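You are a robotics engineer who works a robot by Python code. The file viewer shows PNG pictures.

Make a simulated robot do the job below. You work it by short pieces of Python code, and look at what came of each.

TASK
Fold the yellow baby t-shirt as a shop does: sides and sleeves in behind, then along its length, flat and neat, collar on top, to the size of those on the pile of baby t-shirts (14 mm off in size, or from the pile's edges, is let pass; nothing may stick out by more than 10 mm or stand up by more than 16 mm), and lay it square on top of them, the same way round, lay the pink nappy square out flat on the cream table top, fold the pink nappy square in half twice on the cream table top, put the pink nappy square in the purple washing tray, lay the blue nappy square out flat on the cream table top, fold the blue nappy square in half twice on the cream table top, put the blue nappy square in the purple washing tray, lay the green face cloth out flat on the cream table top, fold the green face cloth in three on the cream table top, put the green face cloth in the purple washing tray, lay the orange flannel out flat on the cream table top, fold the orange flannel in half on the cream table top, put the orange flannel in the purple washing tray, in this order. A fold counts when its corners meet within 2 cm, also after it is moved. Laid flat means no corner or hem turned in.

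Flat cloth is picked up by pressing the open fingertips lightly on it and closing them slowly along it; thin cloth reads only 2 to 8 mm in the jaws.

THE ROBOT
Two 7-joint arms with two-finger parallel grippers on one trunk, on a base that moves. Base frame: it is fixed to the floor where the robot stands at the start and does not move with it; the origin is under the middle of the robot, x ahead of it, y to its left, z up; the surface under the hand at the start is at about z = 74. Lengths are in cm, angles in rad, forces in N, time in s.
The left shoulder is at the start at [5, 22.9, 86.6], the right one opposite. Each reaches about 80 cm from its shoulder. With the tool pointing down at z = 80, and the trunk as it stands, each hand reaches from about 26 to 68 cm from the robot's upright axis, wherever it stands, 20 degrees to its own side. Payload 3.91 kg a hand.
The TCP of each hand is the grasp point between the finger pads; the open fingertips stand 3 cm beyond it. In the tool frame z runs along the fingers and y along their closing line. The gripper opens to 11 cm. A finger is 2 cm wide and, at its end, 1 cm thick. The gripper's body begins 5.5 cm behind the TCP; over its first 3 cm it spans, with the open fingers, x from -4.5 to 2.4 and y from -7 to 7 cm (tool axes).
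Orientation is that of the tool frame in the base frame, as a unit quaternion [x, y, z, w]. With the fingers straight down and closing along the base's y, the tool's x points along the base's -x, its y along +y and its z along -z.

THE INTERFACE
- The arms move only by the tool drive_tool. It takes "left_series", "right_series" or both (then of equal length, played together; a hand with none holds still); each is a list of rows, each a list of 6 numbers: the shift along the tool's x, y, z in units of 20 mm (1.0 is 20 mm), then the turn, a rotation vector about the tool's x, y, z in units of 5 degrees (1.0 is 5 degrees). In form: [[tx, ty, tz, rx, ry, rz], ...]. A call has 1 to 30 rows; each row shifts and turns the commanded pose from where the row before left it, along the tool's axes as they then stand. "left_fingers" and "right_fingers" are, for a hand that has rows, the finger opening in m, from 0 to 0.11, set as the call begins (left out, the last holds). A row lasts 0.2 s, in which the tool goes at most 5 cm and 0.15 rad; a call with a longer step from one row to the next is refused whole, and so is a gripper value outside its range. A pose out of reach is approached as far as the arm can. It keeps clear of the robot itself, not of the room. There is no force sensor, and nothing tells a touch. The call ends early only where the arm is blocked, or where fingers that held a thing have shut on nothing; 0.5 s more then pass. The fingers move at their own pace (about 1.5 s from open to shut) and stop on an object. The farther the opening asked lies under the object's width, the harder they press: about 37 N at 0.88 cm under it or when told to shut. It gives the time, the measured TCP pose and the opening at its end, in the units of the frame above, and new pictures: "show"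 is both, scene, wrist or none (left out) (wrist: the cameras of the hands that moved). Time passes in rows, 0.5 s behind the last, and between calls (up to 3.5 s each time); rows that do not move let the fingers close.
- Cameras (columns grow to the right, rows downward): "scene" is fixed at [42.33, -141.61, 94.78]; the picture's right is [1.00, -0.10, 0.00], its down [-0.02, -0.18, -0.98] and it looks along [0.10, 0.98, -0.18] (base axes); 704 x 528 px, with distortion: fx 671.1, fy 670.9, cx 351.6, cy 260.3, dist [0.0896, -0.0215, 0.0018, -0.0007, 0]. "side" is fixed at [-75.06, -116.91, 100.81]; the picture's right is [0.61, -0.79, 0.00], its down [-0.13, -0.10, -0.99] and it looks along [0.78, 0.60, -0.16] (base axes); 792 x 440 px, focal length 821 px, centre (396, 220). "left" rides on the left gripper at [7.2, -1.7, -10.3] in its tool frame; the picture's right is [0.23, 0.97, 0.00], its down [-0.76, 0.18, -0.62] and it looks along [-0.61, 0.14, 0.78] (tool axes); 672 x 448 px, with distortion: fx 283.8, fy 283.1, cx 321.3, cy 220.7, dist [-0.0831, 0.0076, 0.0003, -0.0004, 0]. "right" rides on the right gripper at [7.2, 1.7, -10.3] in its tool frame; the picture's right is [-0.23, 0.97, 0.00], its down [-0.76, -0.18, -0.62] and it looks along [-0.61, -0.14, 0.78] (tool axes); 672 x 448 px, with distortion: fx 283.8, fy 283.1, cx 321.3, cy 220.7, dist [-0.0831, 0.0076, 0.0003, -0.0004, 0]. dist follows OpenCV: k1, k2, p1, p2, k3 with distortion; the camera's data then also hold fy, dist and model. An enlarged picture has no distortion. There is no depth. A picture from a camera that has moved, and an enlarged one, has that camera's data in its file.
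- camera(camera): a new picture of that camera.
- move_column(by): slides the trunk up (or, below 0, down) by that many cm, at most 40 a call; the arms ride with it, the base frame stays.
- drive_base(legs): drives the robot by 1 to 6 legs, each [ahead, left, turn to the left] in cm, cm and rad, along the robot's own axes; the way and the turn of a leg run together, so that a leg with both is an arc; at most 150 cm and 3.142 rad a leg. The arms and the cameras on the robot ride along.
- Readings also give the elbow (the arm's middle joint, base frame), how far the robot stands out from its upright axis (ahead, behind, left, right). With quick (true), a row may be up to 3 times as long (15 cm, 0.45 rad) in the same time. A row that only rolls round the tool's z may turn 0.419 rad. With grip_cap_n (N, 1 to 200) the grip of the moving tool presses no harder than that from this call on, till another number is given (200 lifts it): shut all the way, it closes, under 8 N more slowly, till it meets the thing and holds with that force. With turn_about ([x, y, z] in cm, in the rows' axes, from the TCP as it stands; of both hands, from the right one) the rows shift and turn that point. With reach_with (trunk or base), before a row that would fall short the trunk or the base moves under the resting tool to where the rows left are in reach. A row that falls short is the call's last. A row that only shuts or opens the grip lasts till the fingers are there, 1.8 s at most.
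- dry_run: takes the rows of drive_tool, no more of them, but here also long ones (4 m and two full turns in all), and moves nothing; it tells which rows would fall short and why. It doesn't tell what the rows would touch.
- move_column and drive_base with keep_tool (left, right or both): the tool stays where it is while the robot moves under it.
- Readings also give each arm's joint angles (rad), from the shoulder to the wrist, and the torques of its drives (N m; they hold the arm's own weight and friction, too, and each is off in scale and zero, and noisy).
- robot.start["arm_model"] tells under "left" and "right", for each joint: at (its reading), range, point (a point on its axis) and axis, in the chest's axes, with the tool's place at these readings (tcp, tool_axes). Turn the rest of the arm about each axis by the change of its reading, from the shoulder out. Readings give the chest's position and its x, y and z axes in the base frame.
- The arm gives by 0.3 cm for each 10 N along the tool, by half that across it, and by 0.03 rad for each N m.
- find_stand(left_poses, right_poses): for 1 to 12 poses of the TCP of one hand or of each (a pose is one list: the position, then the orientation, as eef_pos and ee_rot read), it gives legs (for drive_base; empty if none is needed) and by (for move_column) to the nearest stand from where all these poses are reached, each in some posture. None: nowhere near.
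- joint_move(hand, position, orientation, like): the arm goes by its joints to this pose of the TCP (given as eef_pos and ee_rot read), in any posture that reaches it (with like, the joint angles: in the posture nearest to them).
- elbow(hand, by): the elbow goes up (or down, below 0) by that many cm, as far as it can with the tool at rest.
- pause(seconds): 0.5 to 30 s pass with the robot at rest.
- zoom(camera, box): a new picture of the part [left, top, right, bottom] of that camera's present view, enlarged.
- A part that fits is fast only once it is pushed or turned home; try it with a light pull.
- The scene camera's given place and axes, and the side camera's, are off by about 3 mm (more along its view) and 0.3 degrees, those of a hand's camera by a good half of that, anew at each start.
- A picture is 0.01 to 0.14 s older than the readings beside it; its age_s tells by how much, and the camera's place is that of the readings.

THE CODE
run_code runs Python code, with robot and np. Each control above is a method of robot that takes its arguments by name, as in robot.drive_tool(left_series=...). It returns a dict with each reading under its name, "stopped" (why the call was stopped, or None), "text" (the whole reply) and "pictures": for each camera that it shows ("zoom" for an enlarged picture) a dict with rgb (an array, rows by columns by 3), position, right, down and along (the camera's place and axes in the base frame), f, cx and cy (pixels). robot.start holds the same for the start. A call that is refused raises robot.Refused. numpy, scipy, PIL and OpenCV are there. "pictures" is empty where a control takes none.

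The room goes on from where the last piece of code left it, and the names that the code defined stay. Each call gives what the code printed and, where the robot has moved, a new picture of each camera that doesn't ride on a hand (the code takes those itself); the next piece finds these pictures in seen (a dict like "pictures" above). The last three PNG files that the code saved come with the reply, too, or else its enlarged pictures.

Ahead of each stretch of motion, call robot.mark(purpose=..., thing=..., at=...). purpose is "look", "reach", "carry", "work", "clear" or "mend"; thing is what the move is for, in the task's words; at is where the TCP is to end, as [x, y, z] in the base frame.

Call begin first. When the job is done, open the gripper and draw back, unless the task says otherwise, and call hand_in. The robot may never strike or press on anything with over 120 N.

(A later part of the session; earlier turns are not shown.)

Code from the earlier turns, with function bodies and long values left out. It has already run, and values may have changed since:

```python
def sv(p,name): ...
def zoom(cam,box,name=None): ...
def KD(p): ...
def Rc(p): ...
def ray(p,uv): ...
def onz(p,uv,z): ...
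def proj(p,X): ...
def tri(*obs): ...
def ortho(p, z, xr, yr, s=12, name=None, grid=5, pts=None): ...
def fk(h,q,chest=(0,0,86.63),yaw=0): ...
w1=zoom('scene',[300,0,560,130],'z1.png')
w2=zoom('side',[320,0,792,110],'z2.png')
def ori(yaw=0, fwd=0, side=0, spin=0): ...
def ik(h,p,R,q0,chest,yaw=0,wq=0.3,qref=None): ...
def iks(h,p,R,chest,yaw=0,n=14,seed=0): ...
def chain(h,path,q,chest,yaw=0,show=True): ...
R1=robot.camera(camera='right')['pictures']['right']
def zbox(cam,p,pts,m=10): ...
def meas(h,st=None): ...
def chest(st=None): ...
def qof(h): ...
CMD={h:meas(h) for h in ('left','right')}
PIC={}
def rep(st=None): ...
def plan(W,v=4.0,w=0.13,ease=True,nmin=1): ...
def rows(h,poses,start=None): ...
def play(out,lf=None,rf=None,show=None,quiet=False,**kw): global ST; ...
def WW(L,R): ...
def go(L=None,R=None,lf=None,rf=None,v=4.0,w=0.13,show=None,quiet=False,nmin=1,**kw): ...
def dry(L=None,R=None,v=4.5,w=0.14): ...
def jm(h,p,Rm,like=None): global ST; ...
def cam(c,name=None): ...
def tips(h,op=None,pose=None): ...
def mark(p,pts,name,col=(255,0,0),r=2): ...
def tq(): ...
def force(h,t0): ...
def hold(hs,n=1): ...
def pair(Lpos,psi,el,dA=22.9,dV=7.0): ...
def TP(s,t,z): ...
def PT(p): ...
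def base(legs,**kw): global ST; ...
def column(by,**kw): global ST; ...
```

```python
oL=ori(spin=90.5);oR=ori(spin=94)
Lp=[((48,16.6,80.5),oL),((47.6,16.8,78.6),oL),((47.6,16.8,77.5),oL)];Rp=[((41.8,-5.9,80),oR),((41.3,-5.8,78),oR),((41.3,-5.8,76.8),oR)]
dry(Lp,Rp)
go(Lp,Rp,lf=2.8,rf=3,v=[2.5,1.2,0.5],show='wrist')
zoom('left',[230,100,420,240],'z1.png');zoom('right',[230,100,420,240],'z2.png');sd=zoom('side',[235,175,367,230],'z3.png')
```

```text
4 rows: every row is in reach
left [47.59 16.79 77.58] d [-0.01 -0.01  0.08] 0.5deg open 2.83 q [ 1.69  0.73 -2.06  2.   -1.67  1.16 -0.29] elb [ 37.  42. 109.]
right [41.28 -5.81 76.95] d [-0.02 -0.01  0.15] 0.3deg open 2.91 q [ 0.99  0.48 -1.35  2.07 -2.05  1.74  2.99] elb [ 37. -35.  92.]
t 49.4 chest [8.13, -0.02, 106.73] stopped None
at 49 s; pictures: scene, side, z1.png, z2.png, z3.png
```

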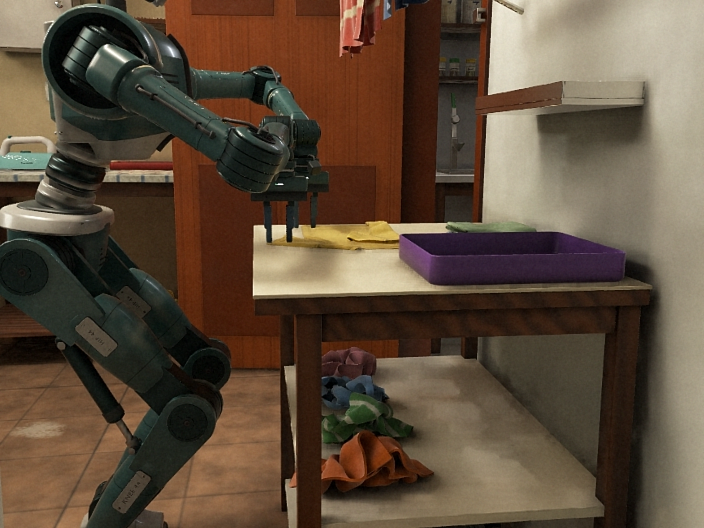

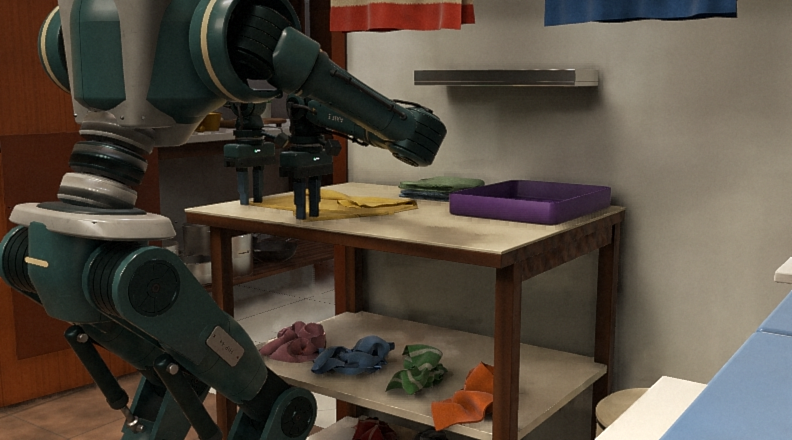

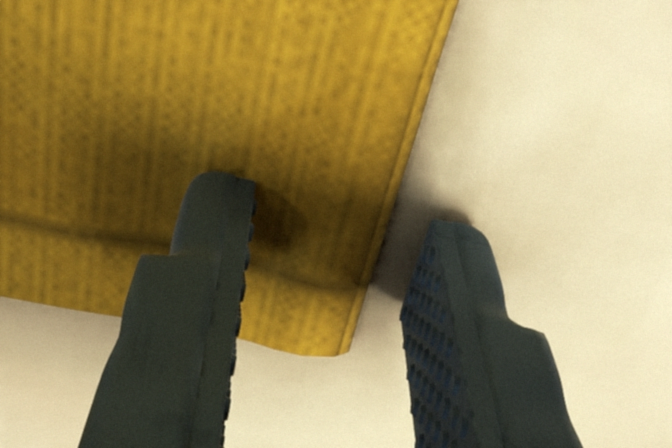

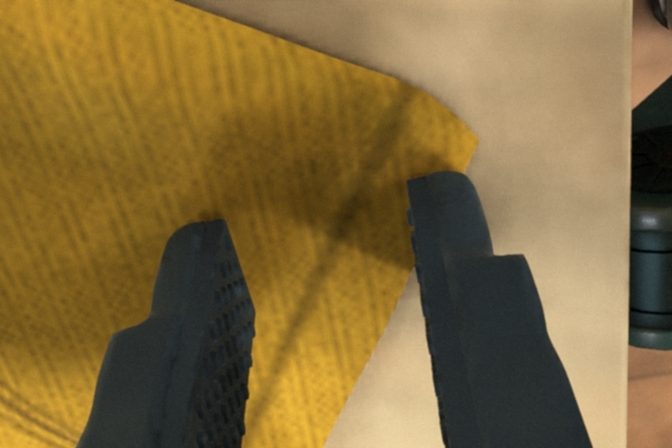

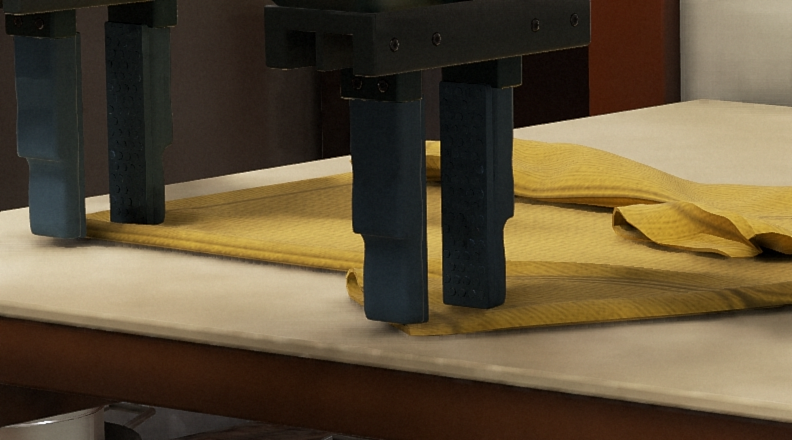

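```python
def close(hs,n=7,cap=7.5,show='wrist',dz=None):
    out={}
    for h in hs:
        p,Rm=CMD[h]; d=(dz or {}).get(h,0); out[h]=[(p+np.array([0,0,d]),Rm)]*n
    play(out,lf=0 if 'left' in hs else None,rf=0 if 'right' in hs else None,show=show,grip_cap_n=cap)
close(['left','right'],n=6,dz={'left':-0.15})
zoom('left',[230,100,420,240],'z1.png');zoom('right',[230,100,420,240],'z2.png');sd=zoom('side',[235,175,367,230],'z3.png')
```

```text
left [47.67 16.74 77.54] d [ 0.07 -0.06  0.19] 0.4deg open 0.25 q [ 1.69  0.73 -2.06  2.   -1.67  1.16 -0.3 ] elb [ 37.  42. 109.]
right [41.22 -5.79 76.97] d [-0.08  0.01  0.17] 0.4deg open 0.42 q [ 0.99  0.48 -1.35  2.07 -2.06  1.74  2.99] elb [ 37. -35.  92.]
t 51.2 chest [8.11, -0.02, 106.72] stopped None
at 51 s; pictures: scene, side, z1.png, z2.png, z3.png
```

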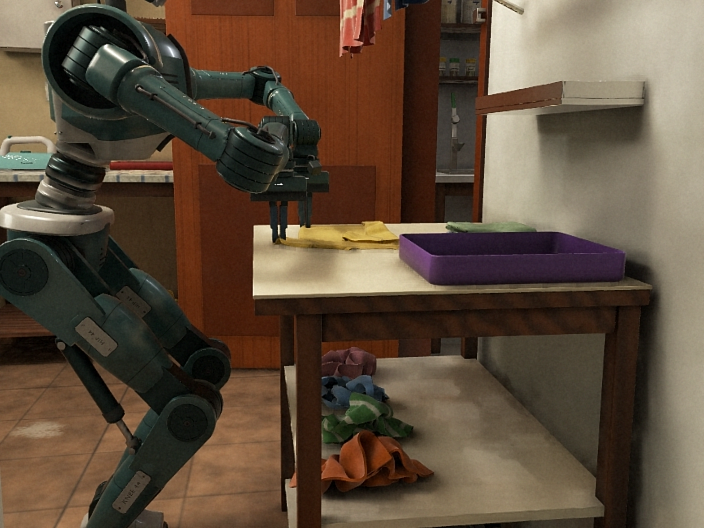

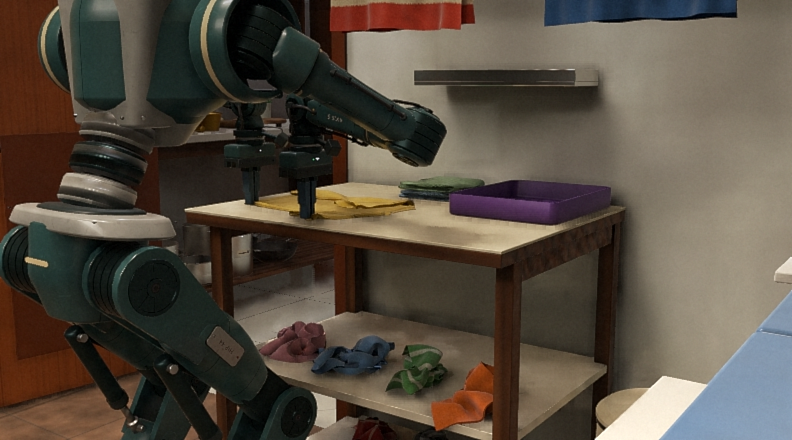

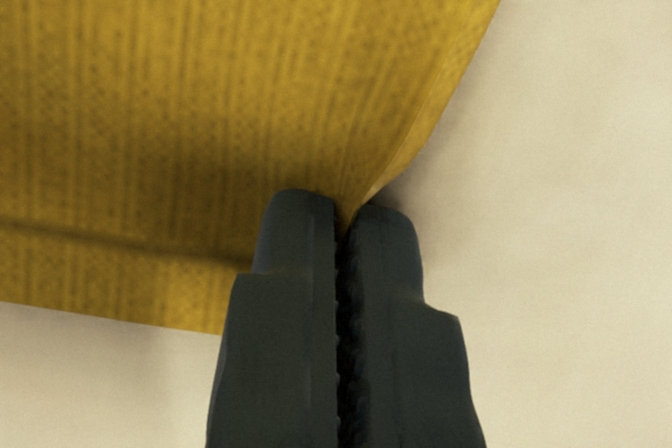

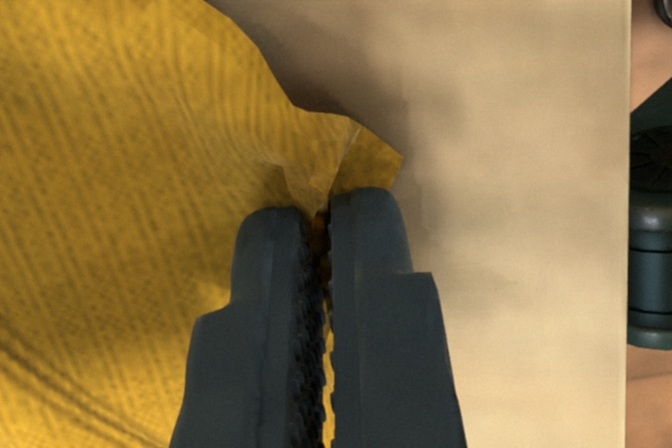

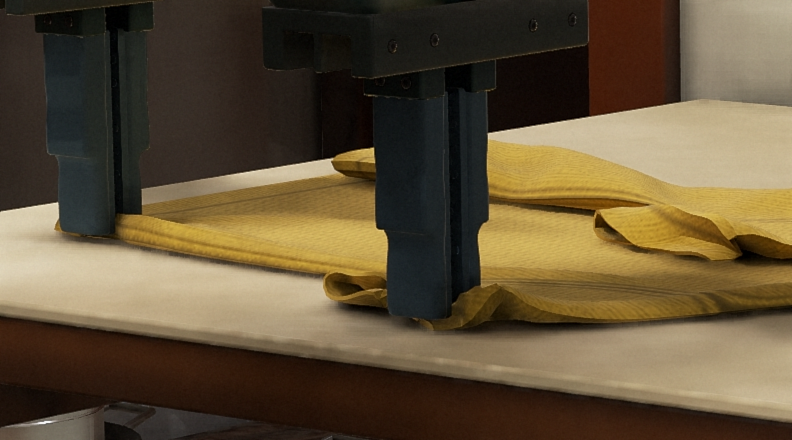

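```python
def tp(p,Rm): return (np.array(p,float)-3*Rm[:,2],Rm)
Lp=[tp((x,16.8,z),ori(spin=90.5,fwd=f)) for x,z,f in ((48.4,76.6,-5),(50.8,77.7,-15),(53.2,77.2,-27),(54.6,76.1,-35))]
Rp=[tp((x,-5.8,z),ori(spin=94,fwd=f)) for x,z,f in ((43.5,78.5,0),(50,81.2,-5),(56.5,79.6,-12),(60.4,76.3,-18))]
dry(Lp,Rp)
robot.mark(purpose='work',thing='yellow baby t-shirt',at=[61.3,-5.8,79.2])
go(Lp,Rp,v=[1.5,2,2,1.5],w=0.07,show='wrist',grip_cap_n=15)
ortho(PIC['left'],75,(40,74),(-20,26),17,'a.png',grid=2);ortho(PIC['right'],75,(40,74),(-20,26),17,'b.png',grid=2)
sd=zoom('side',[255,165,440,235],'z1.png')
```

```text
7 rows: every row is in reach
left [56.31 16.74 78.52] d [-0.01 -0.06 -0.04] 0.4deg open 0.22 q [ 1.5   0.34 -1.93  0.97 -1.06  1.73 -0.98] elb [ 43.  31. 104.]
right [61.28 -5.83 79.18] d [-0.05 -0.03  0.03] 0.4deg open 0.31 q [ 1.31  0.1  -1.35  0.84 -1.68  1.76  2.23] elb [ 43. -24.  99.]
t 55.0 chest [8.16, -0.02, 106.75] stopped None
at 55 s; pictures: scene, side, a.png, b.png, z1.png
```

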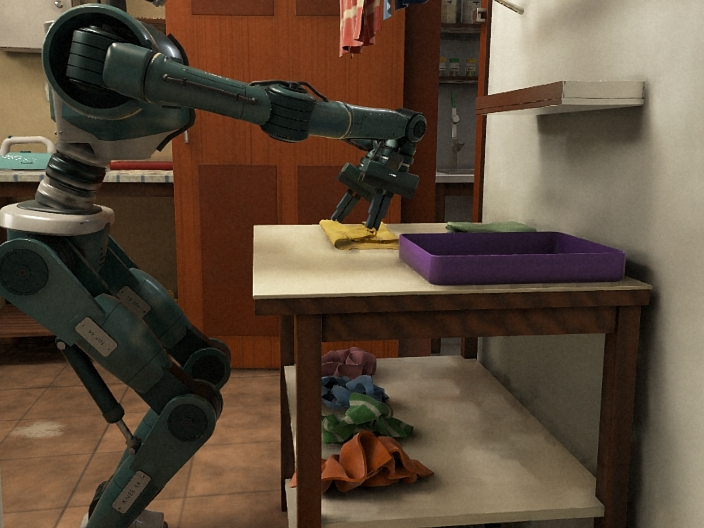

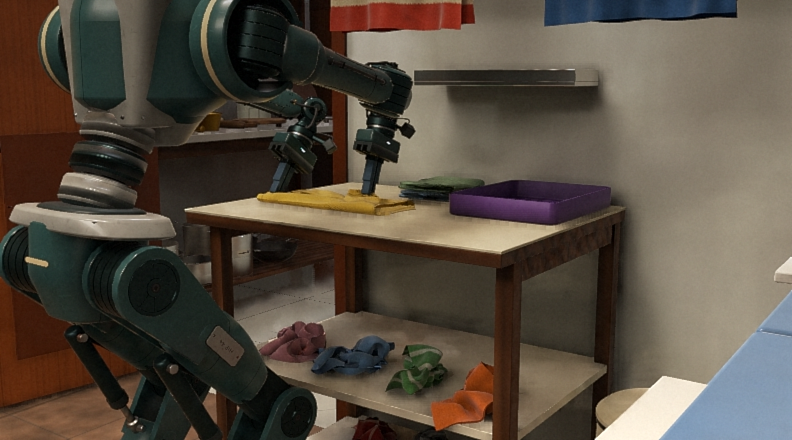

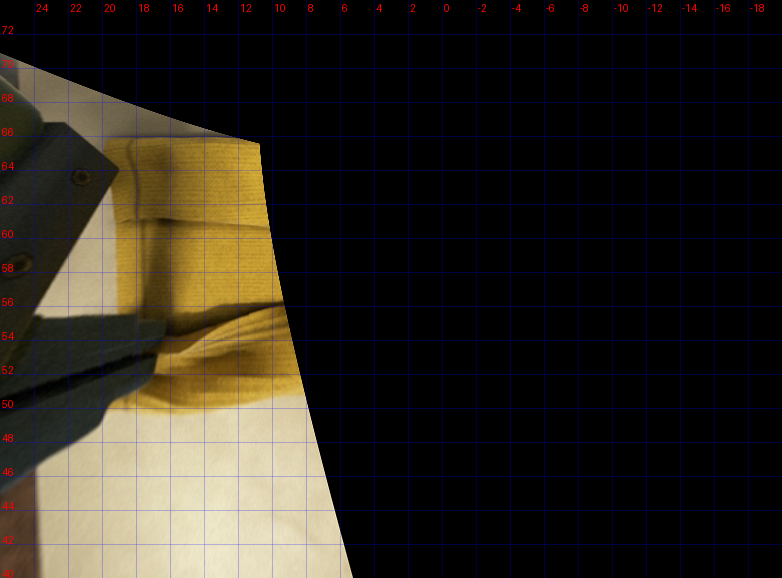

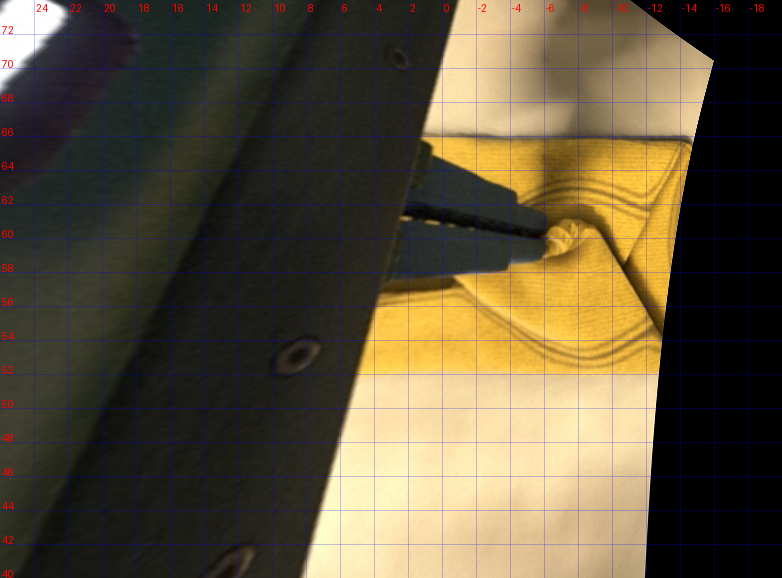

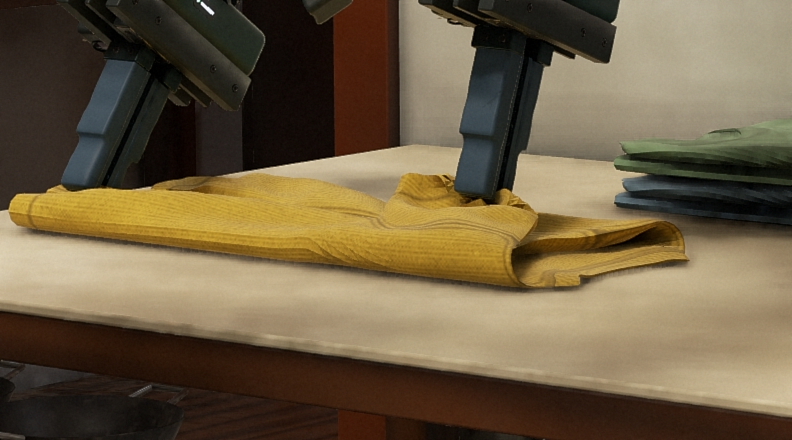

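```python
go([tp((57.6,16.9,76.0),ori(spin=90.5,fwd=-35))],[tp((60.7,-5.8,76.1),ori(spin=94,fwd=-18))],v=1,show='wrist')
ortho(PIC['left'],75.2,(44,70),(-4,24),28,'a.png',grid=2);ortho(PIC['right'],75.2,(44,70),(-20,8),28,'b.png',grid=2)
zoom('scene',[300,195,417,260],'z3.png');
```

```text
left [59.32 16.81 78.46] d [-0.   -0.09  0.  ] 0.3deg open 0.22 q [ 1.47  0.22 -1.93  0.7  -1.08  1.8  -1.11] elb [ 44.  28. 103.]
right [61.64 -5.84 79.03] d [ 0.01 -0.04  0.08] 0.4deg open 0.31 q [ 1.31  0.09 -1.36  0.8  -1.68  1.76  2.21] elb [ 43. -24.  99.]
t 56.4 chest [8.16, -0.02, 106.75] stopped None
at 56 s; pictures: scene, side, a.png, b.png, z3.png
```

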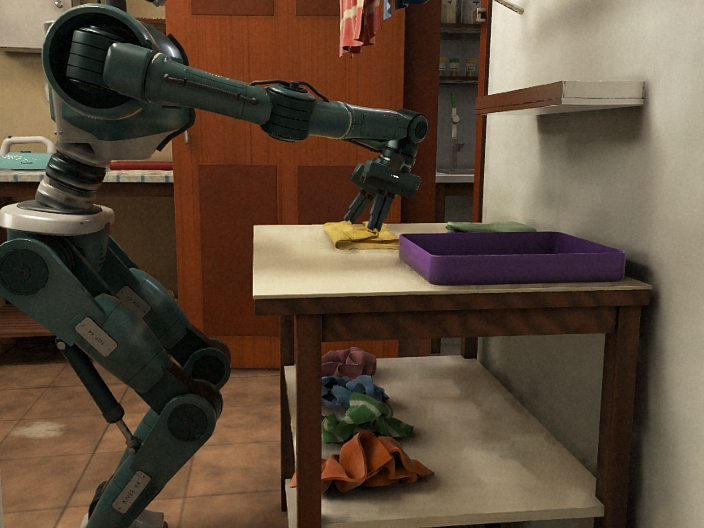

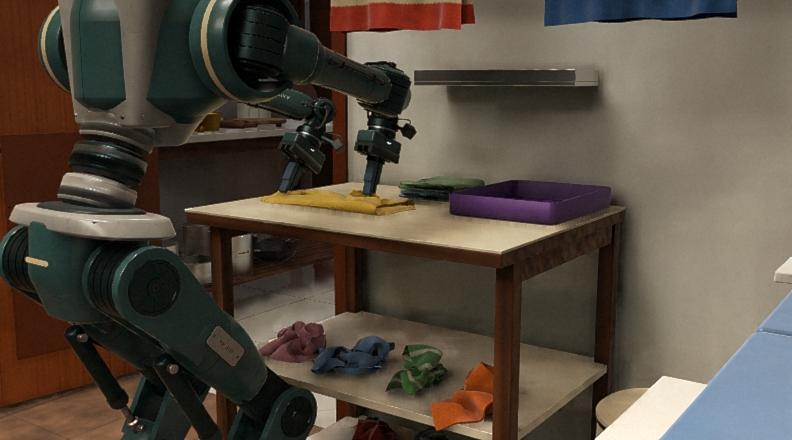

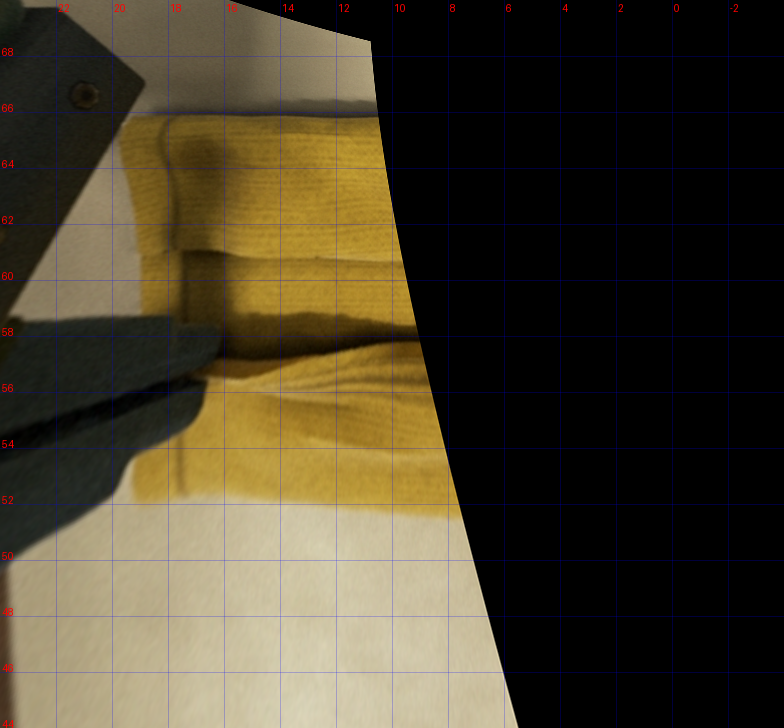

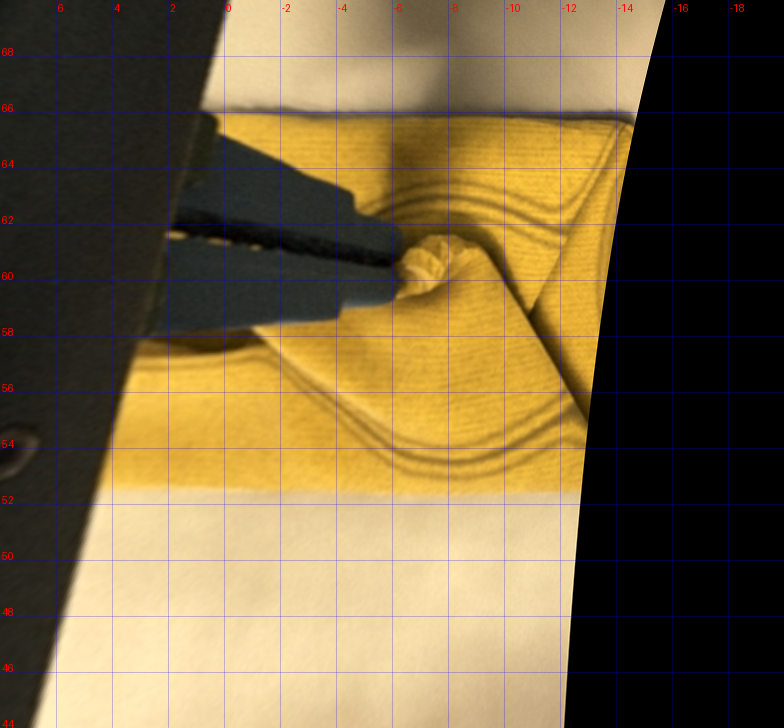

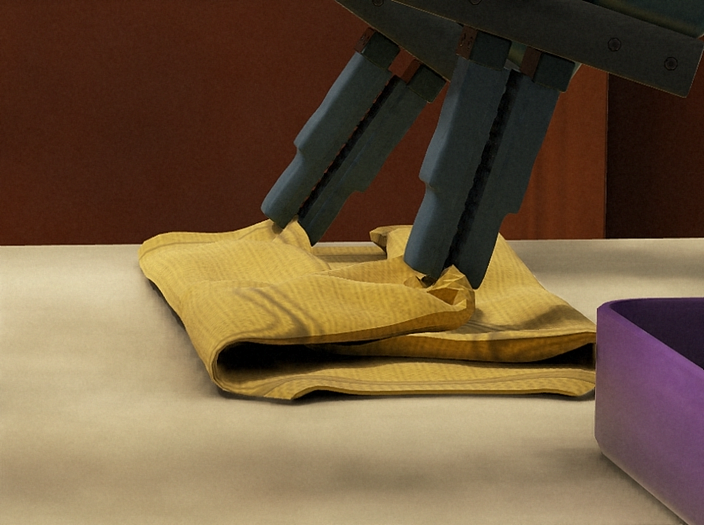

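```python
robot.mark(purpose='clear',thing='yellow baby t-shirt',at=[60.5,-6,82])
oa=ori(spin=90.5,fwd=-35);ob=ori(spin=94,fwd=-18)
play({'left':[tp((57.7,16.9,76.3),oa)]*2,'right':[tp((60.8,-5.8,76.2),ob)]*2},lf=2.5,rf=3.2,quiet=True)
go([tp((58.3,16.9,78),ori(spin=90.5,fwd=-25)),tp((57,16,79.5),ori(spin=90.5))],[tp((61.2,-5.9,78),ori(spin=94,fwd=-12)),tp((60,-6.5,79.5),ori(spin=94))],v=1.5,show='wrist')
ortho(PIC['left'],75.2,(44,70),(-4,24),28,'a.png',grid=2);ortho(PIC['right'],75.2,(44,70),(-20,8),28,'b.png',grid=2)
zoom('scene',[300,195,417,260],'z3.png');
```

```text
left [57.04 15.99 82.45] d [ 0.04 -0.01 -0.05] 0.2deg open 2.52 q [ 1.75  0.59 -1.99  1.63 -1.44  1.25 -0.57] elb [ 40.  39. 111.]
right [59.99 -6.45 82.57] d [-0.01  0.05  0.07] 0.3deg open 3.22 q [ 1.32  0.32 -1.37  1.36 -1.83  1.64  2.51] elb [ 42. -31. 100.]
t 58.8 chest [8.18, 0.01, 106.9] stopped None
at 59 s; pictures: scene, side, a.png, b.png, z3.png
```

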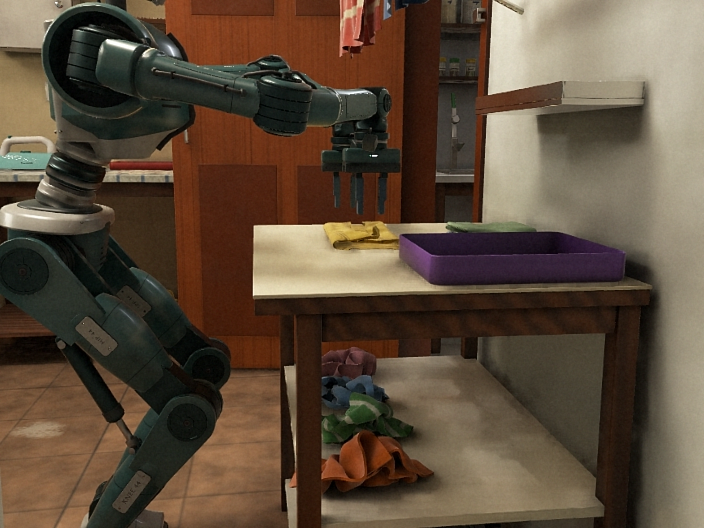

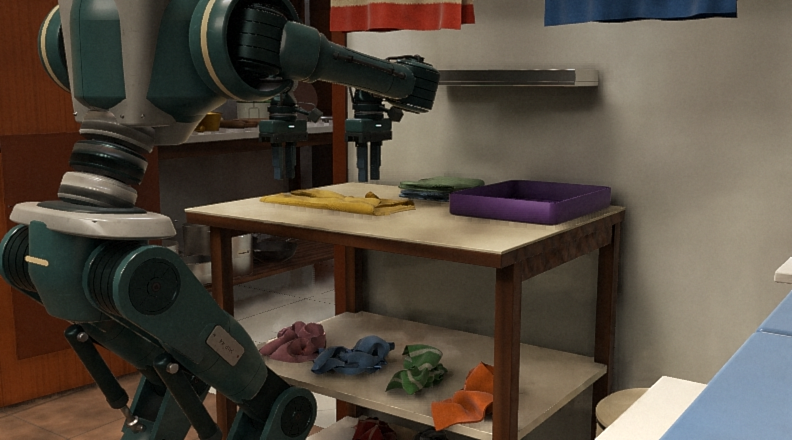

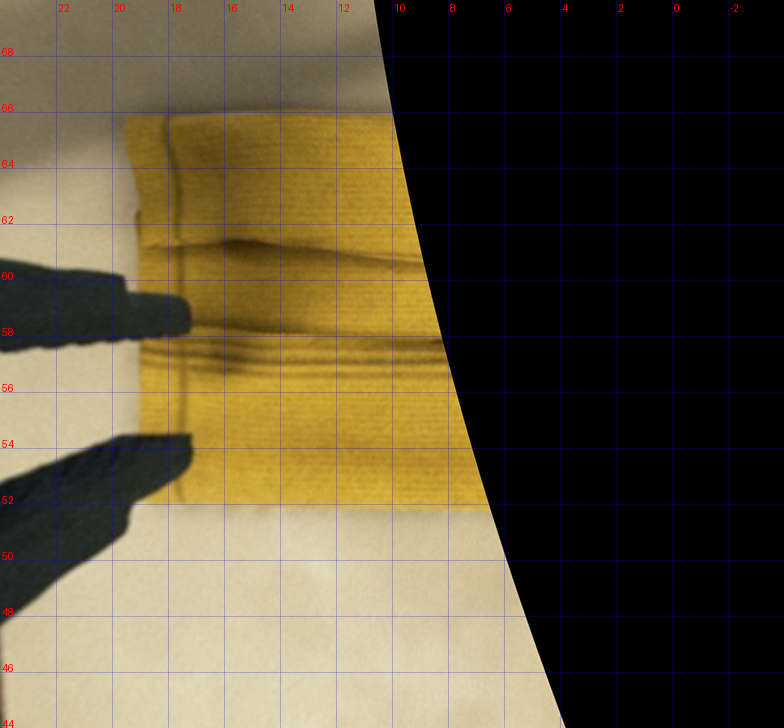

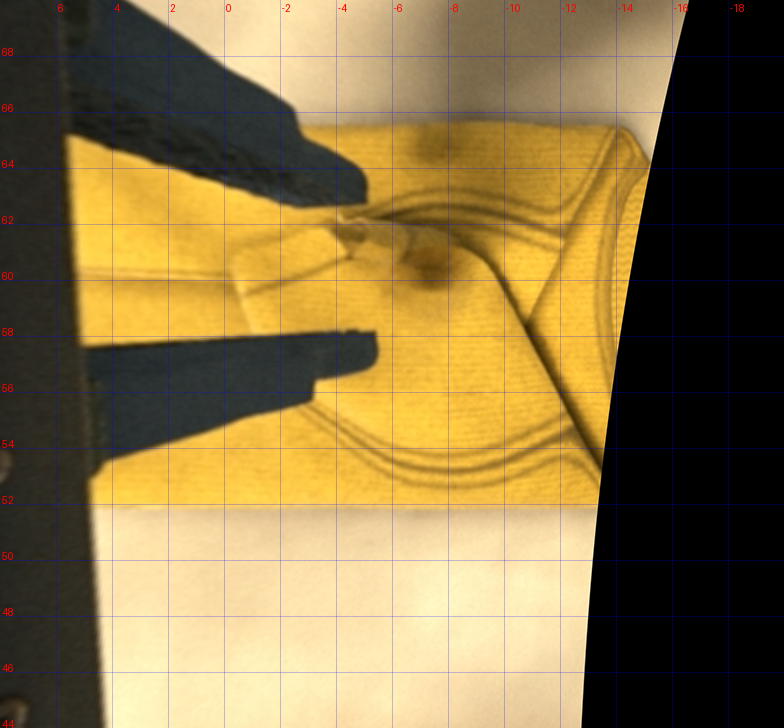

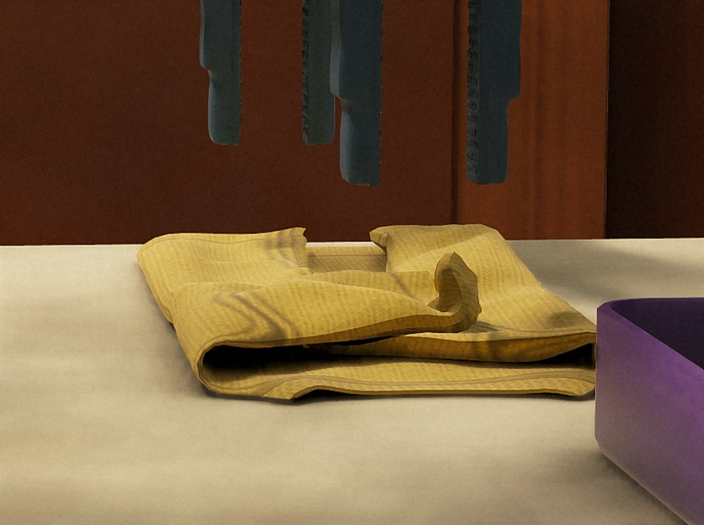

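```python
print('red right corner',tri((R1,(336,240)),(w2,(261,40))))
SDn=seen['side']
print('red left corner',tri((SDn,(331,30)),(w1,(110,172))),tri((SDn,(331,30)),(w1,(141,177))))
print('red right via scene',tri((w2,(261,40)),(w1,(222,99))))
sd=zoom('side',[250,175,425,230],'z1.png')
zoom('right',[60,0,480,280],'z2.png');
```

```text
red right corner (array([ 55.31, -34.2 , 111.01]), [1.27, 1.27])
red left corner (array([ 53.92,  -1.53, 111.41]), [0.34, 0.34]) (array([ 56.46,   0.75, 111.48]), [0.48, 0.48])
red right via scene (array([ 57.62, -34.01, 111.58]), [0.22, 0.22])
at 59 s; pictures: z1.png, z2.png
```

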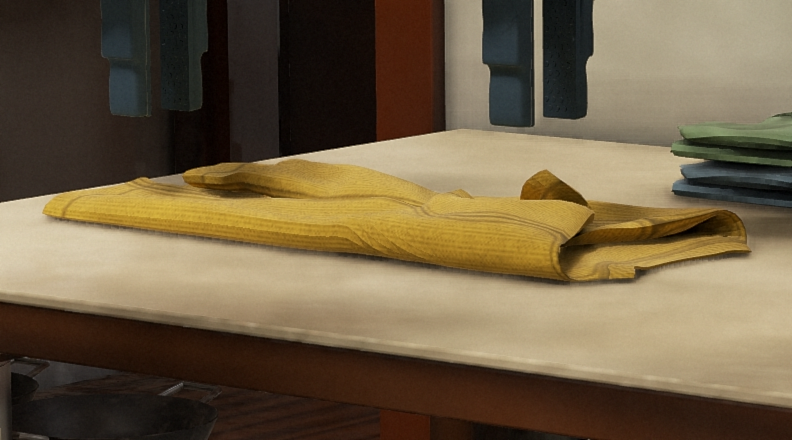

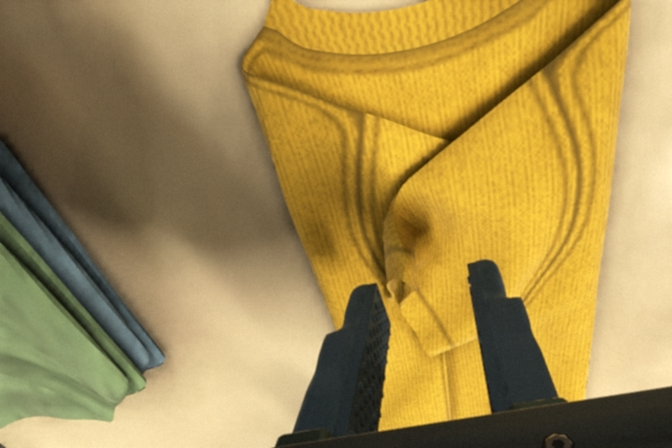

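```python
robot.mark(purpose='work',thing='yellow baby t-shirt',at=[63,-7,77.6])
oR=ori(spin=94)
go(R=[tp((59.3,-7,76.6),oR),tp((60.0,-7,75.5),oR),tp((62.2,-7,75.2),oR),tp((63.0,-7,74.55),oR)],rf=0.6,v=[1.2,1,1,0.5],grip_cap_n=20)
robot.mark(purpose='clear',thing='yellow baby t-shirt',at=[48,-36,86])
go(R=[tp((63,-7.3,78),oR),((57,-20,85),ori(spin=125)),((47,-37,86),ori(spin=170))],rf=11,v=[2,4,4])
robot.mark(purpose='reach',thing='yellow baby t-shirt',at=[59,-13.8,77.3])
Lp=[((57,2,85),ori(spin=135,fwd=4)),((58,-13.5,82),ori(spin=180,fwd=8))]
dry(Lp)
go(Lp,lf=2.6,show='wrist')
ortho(PIC['left'],74.6,(46,70),(-22,8),28,'a.png',grid=2);zoom('scene',[300,195,417,260],'z3.png');
```

```text
left [57.03 15.97 82.46] d [ 0.03 -0.03 -0.04] 0.2deg open 2.52 q [ 1.75  0.59 -1.99  1.63 -1.44  1.25 -0.58] elb [ 40.  39. 111.]
right [63.01 -7.   77.55] d [0.01 0.   0.  ] 0.2deg open 0.56 q [ 1.27  0.25 -1.4   1.15 -1.87  1.54  2.37] elb [ 42. -29.  98.]
t 61.3 chest [8.17, 0.01, 106.91] stopped None
left [57.03 15.98 82.45] d [ 0.03 -0.02 -0.05] 0.2deg open 2.52 q [ 1.75  0.59 -1.99  1.63 -1.43  1.25 -0.58] elb [ 40.  39. 111.]
right [ 46.98 -36.94  85.97] d [-0.02  0.06 -0.03] 0.4deg open 11.0 q [ 1.25  1.36 -1.27  1.99 -1.64  1.58  0.79] elb [ 21. -53. 105.]
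t 64.4 chest [8.17, 0.01, 106.91] stopped None
13 rows: every row is in reach
left [ 58.02 -13.55  82.02] d [ 0.02 -0.05  0.02] 0.3deg open 2.52 q [ 1.67 -0.29 -1.99  0.95 -1.36  1.22  1.21] elb [ 42.  12. 109.]
right [ 47.01 -36.95  86.02] d [0.01 0.05 0.02] 0.3deg open 11.0 q [ 1.25  1.36 -1.27  1.99 -1.64  1.58  0.79] elb [ 21. -53. 105.]
t 67.8 chest [8.16, -0.01, 106.75] stopped None
at 68 s; pictures: scene, side, a.png, z3.png
```

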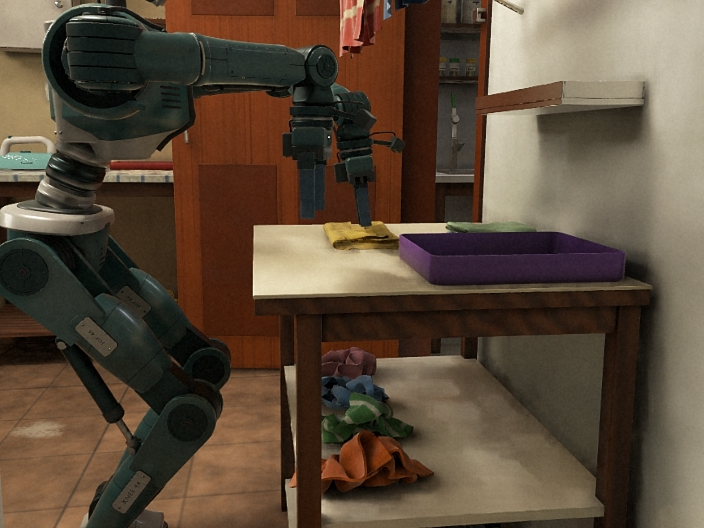

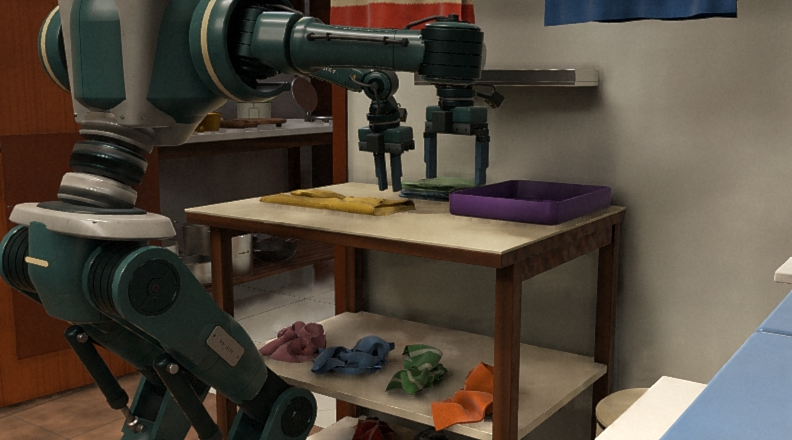

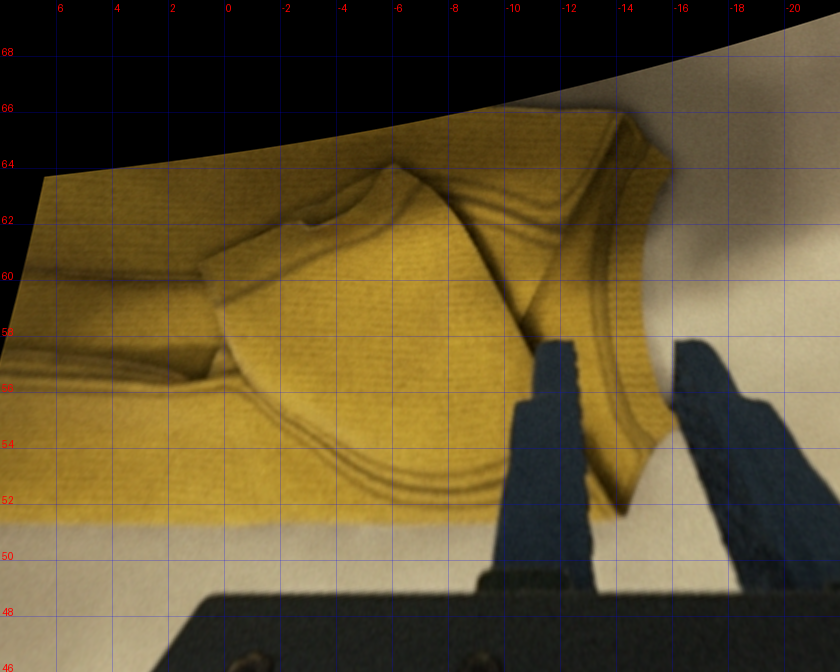

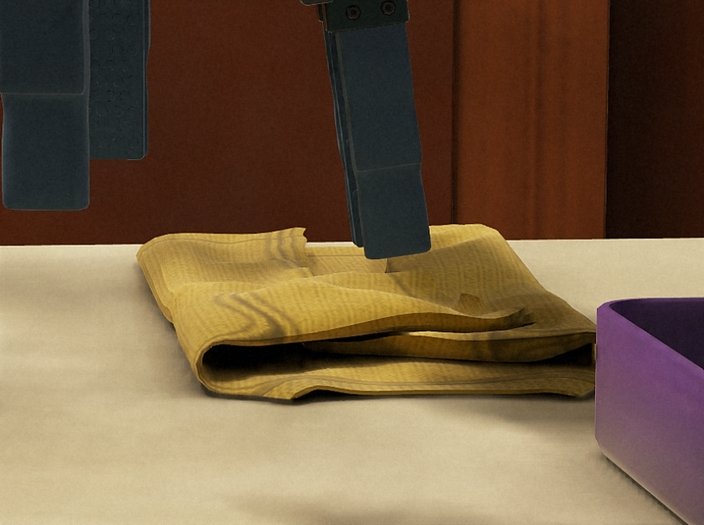

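```python
oL=ori(spin=180,fwd=3)
go([tp((59.1,-13.85,75.6),oL),tp((59.1,-13.85,74.25),oL)],v=[1.5,0.5],show='wrist')
zoom('left',[230,100,420,240],'z1.png')
close(['left'],n=6)
zoom('left',[200,60,450,240],'z2.png');zoom('scene',[300,195,417,260],'z3.png');
```

```text
left [ 58.92 -13.92  77.55] d [-0.02 -0.07  0.3 ] 0.5deg open 2.55 q [ 1.52 -0.38 -2.    0.68 -1.33  1.25  1.04] elb [ 41.  10. 104.]
right [ 46.97 -36.96  86.02] d [-0.03  0.04  0.02] 0.3deg open 11.0 q [ 1.25  1.36 -1.27  1.99 -1.64  1.58  0.79] elb [ 21. -53. 105.]
t 69.6 chest [8.11, -0.01, 106.76] stopped None
left [ 59.   -13.86  77.56] d [ 0.06 -0.01  0.31] 0.3deg open 0.22 q [ 1.52 -0.38 -2.    0.67 -1.33  1.26  1.03] elb [ 41.  10. 104.]
right [ 46.95 -36.96  86.04] d [-0.05  0.04  0.04] 0.3deg open 11.0 q [ 1.25  1.36 -1.27  1.99 -1.64  1.58  0.79] elb [ 21. -53. 105.]
t 72.3 chest [8.11, 0.0, 106.76] stopped None
at 72 s; pictures: scene, side, z1.png, z2.png, z3.png
```

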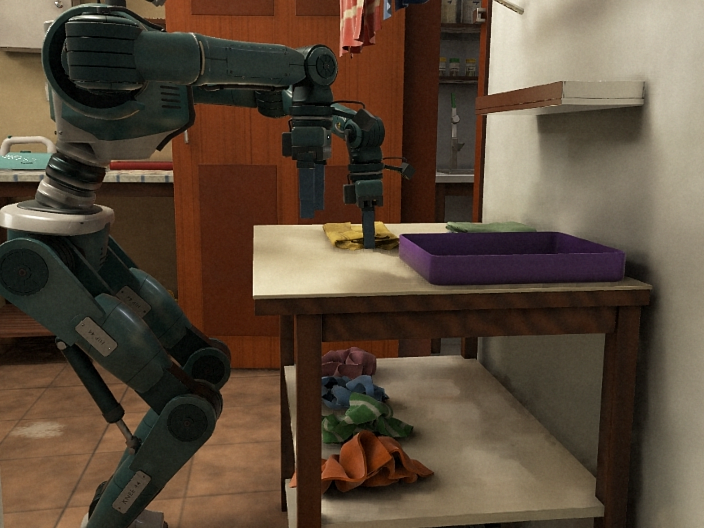

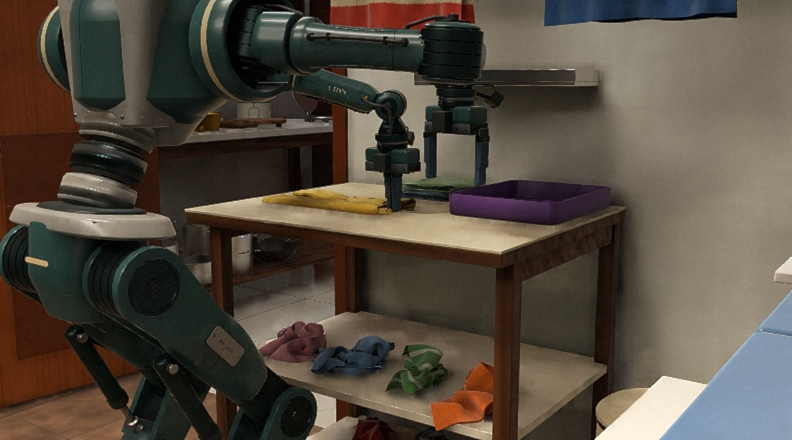

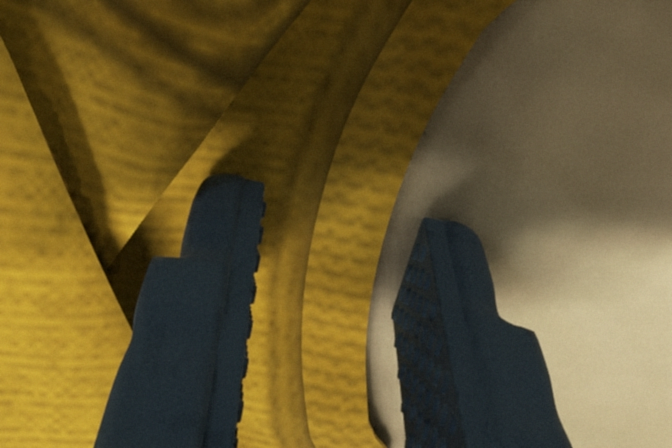

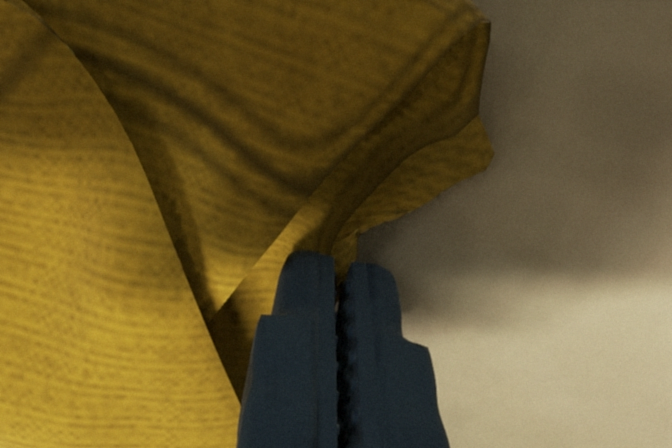

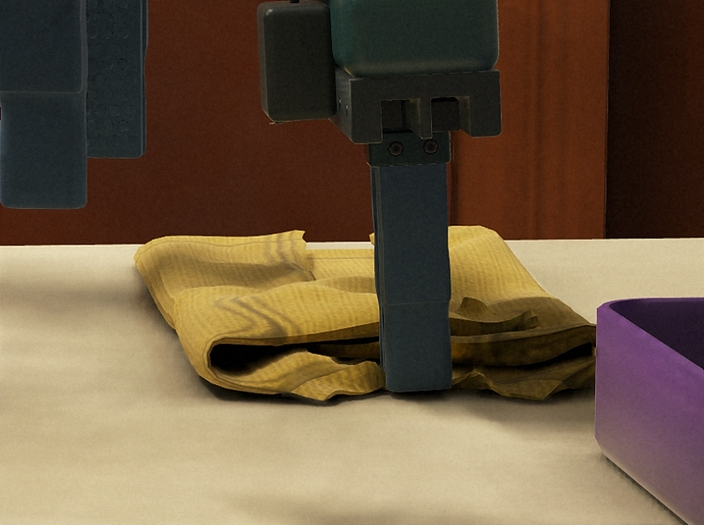

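```python
Lp=[tp((59.1,y,z),ori(spin=180,fwd=3,side=s)) for y,z,s in ((-12.3,78.8,0),(-7,83,0),(0,84.3,-5),(7,83.5,-18),(12.5,80.3,-32))]
dry(Lp)
robot.mark(purpose='work',thing='yellow baby t-shirt',at=[59,17,80])
go(Lp,v=[1.6,2,2,2,1.8],show='wrist',grip_cap_n=20)
sd=zoom('side',[240,150,425,230],'z1.png');sv(PIC['left'],'l.png');zoom('scene',[290,170,420,262],'z3.png');
```

```text
9 rows: every row is in reach
left [59.   14.07 82.87] d [ 0.06 -0.02  0.03] 0.2deg open 0.2 q [ 1.56  0.8  -1.8   1.59 -1.15  0.92  0.62] elb [ 36.  44. 106.]
right [ 46.98 -36.98  86.01] d [-0.02  0.02  0.01] 0.3deg open 11.0 q [ 1.25  1.36 -1.27  1.99 -1.64  1.58  0.79] elb [ 21. -53. 105.]
t 76.7 chest [8.13, -0.01, 106.71] stopped None
at 77 s; pictures: scene, side, z1.png, l.png, z3.png
```

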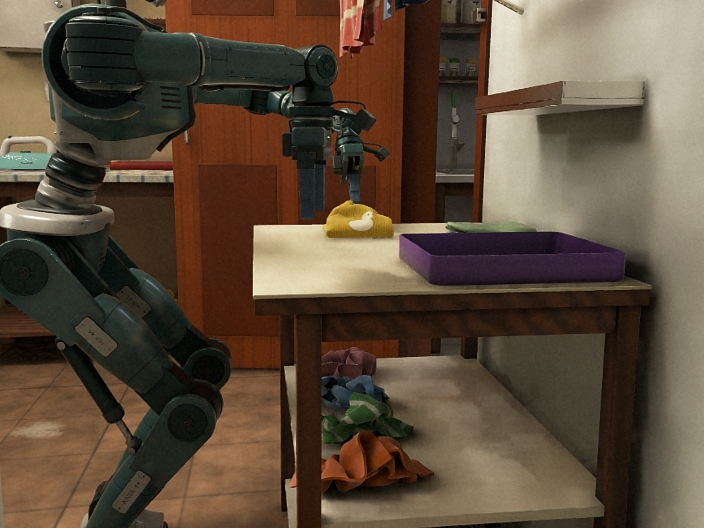

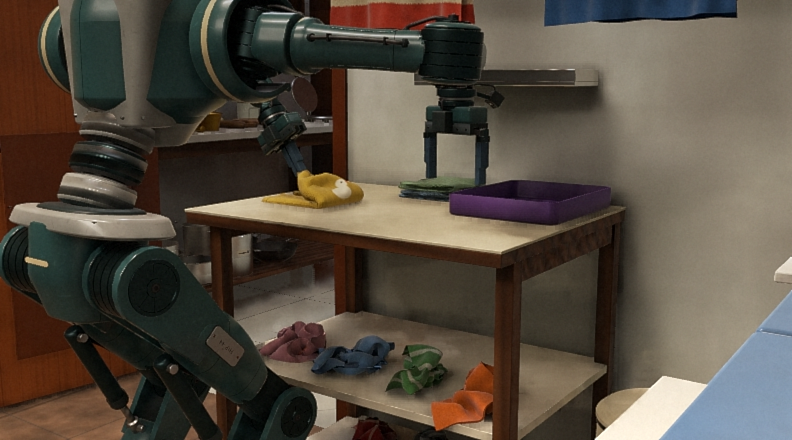

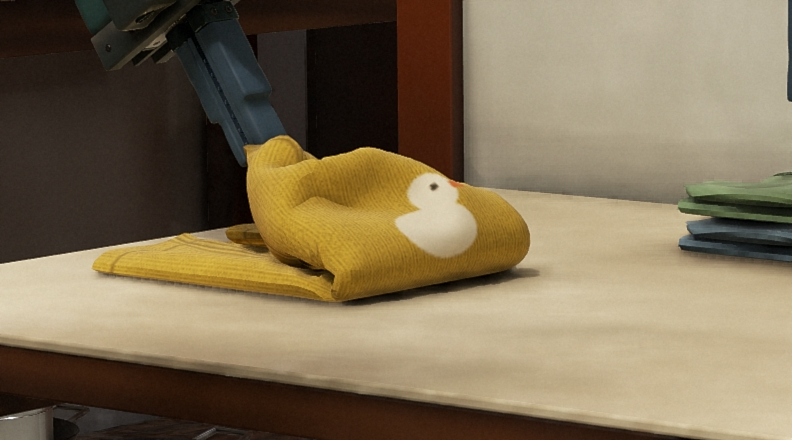

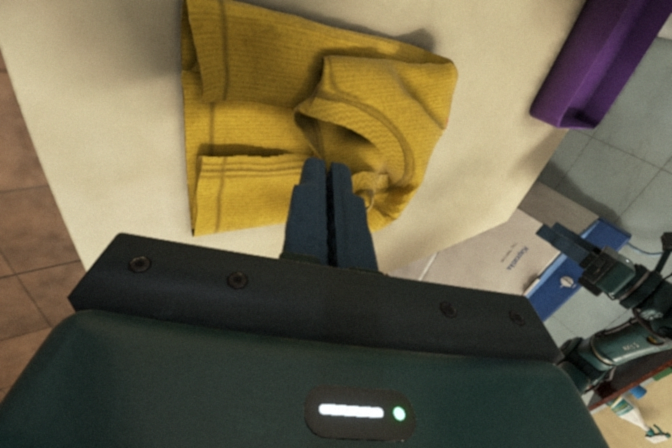

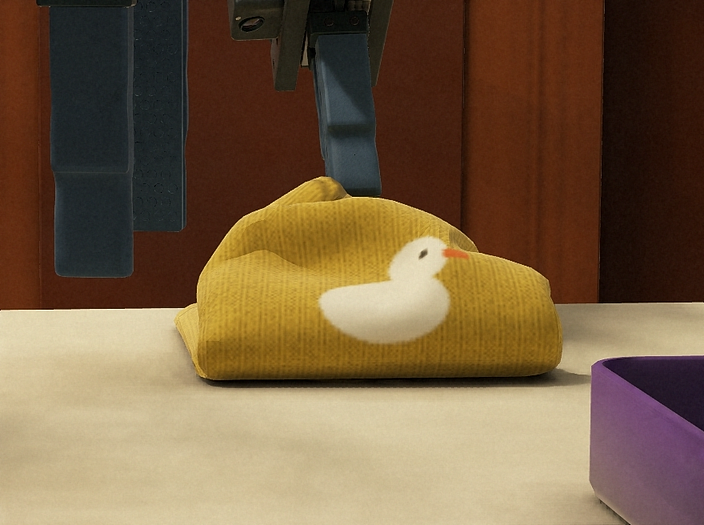

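```python
lz=zoom('left',[160,0,480,250],'z1.png')
ortho(lz,75,(46,70),(-6,24),28,'a.png',grid=2);
sd=zoom('side',[255,160,387,215],'z2.png')
print(onz(sd,(45,285),74.5))
```

```text
[56.85242298 23.07983429 74.5       ]
at 77 s; pictures: z1.png, a.png, z2.png
```

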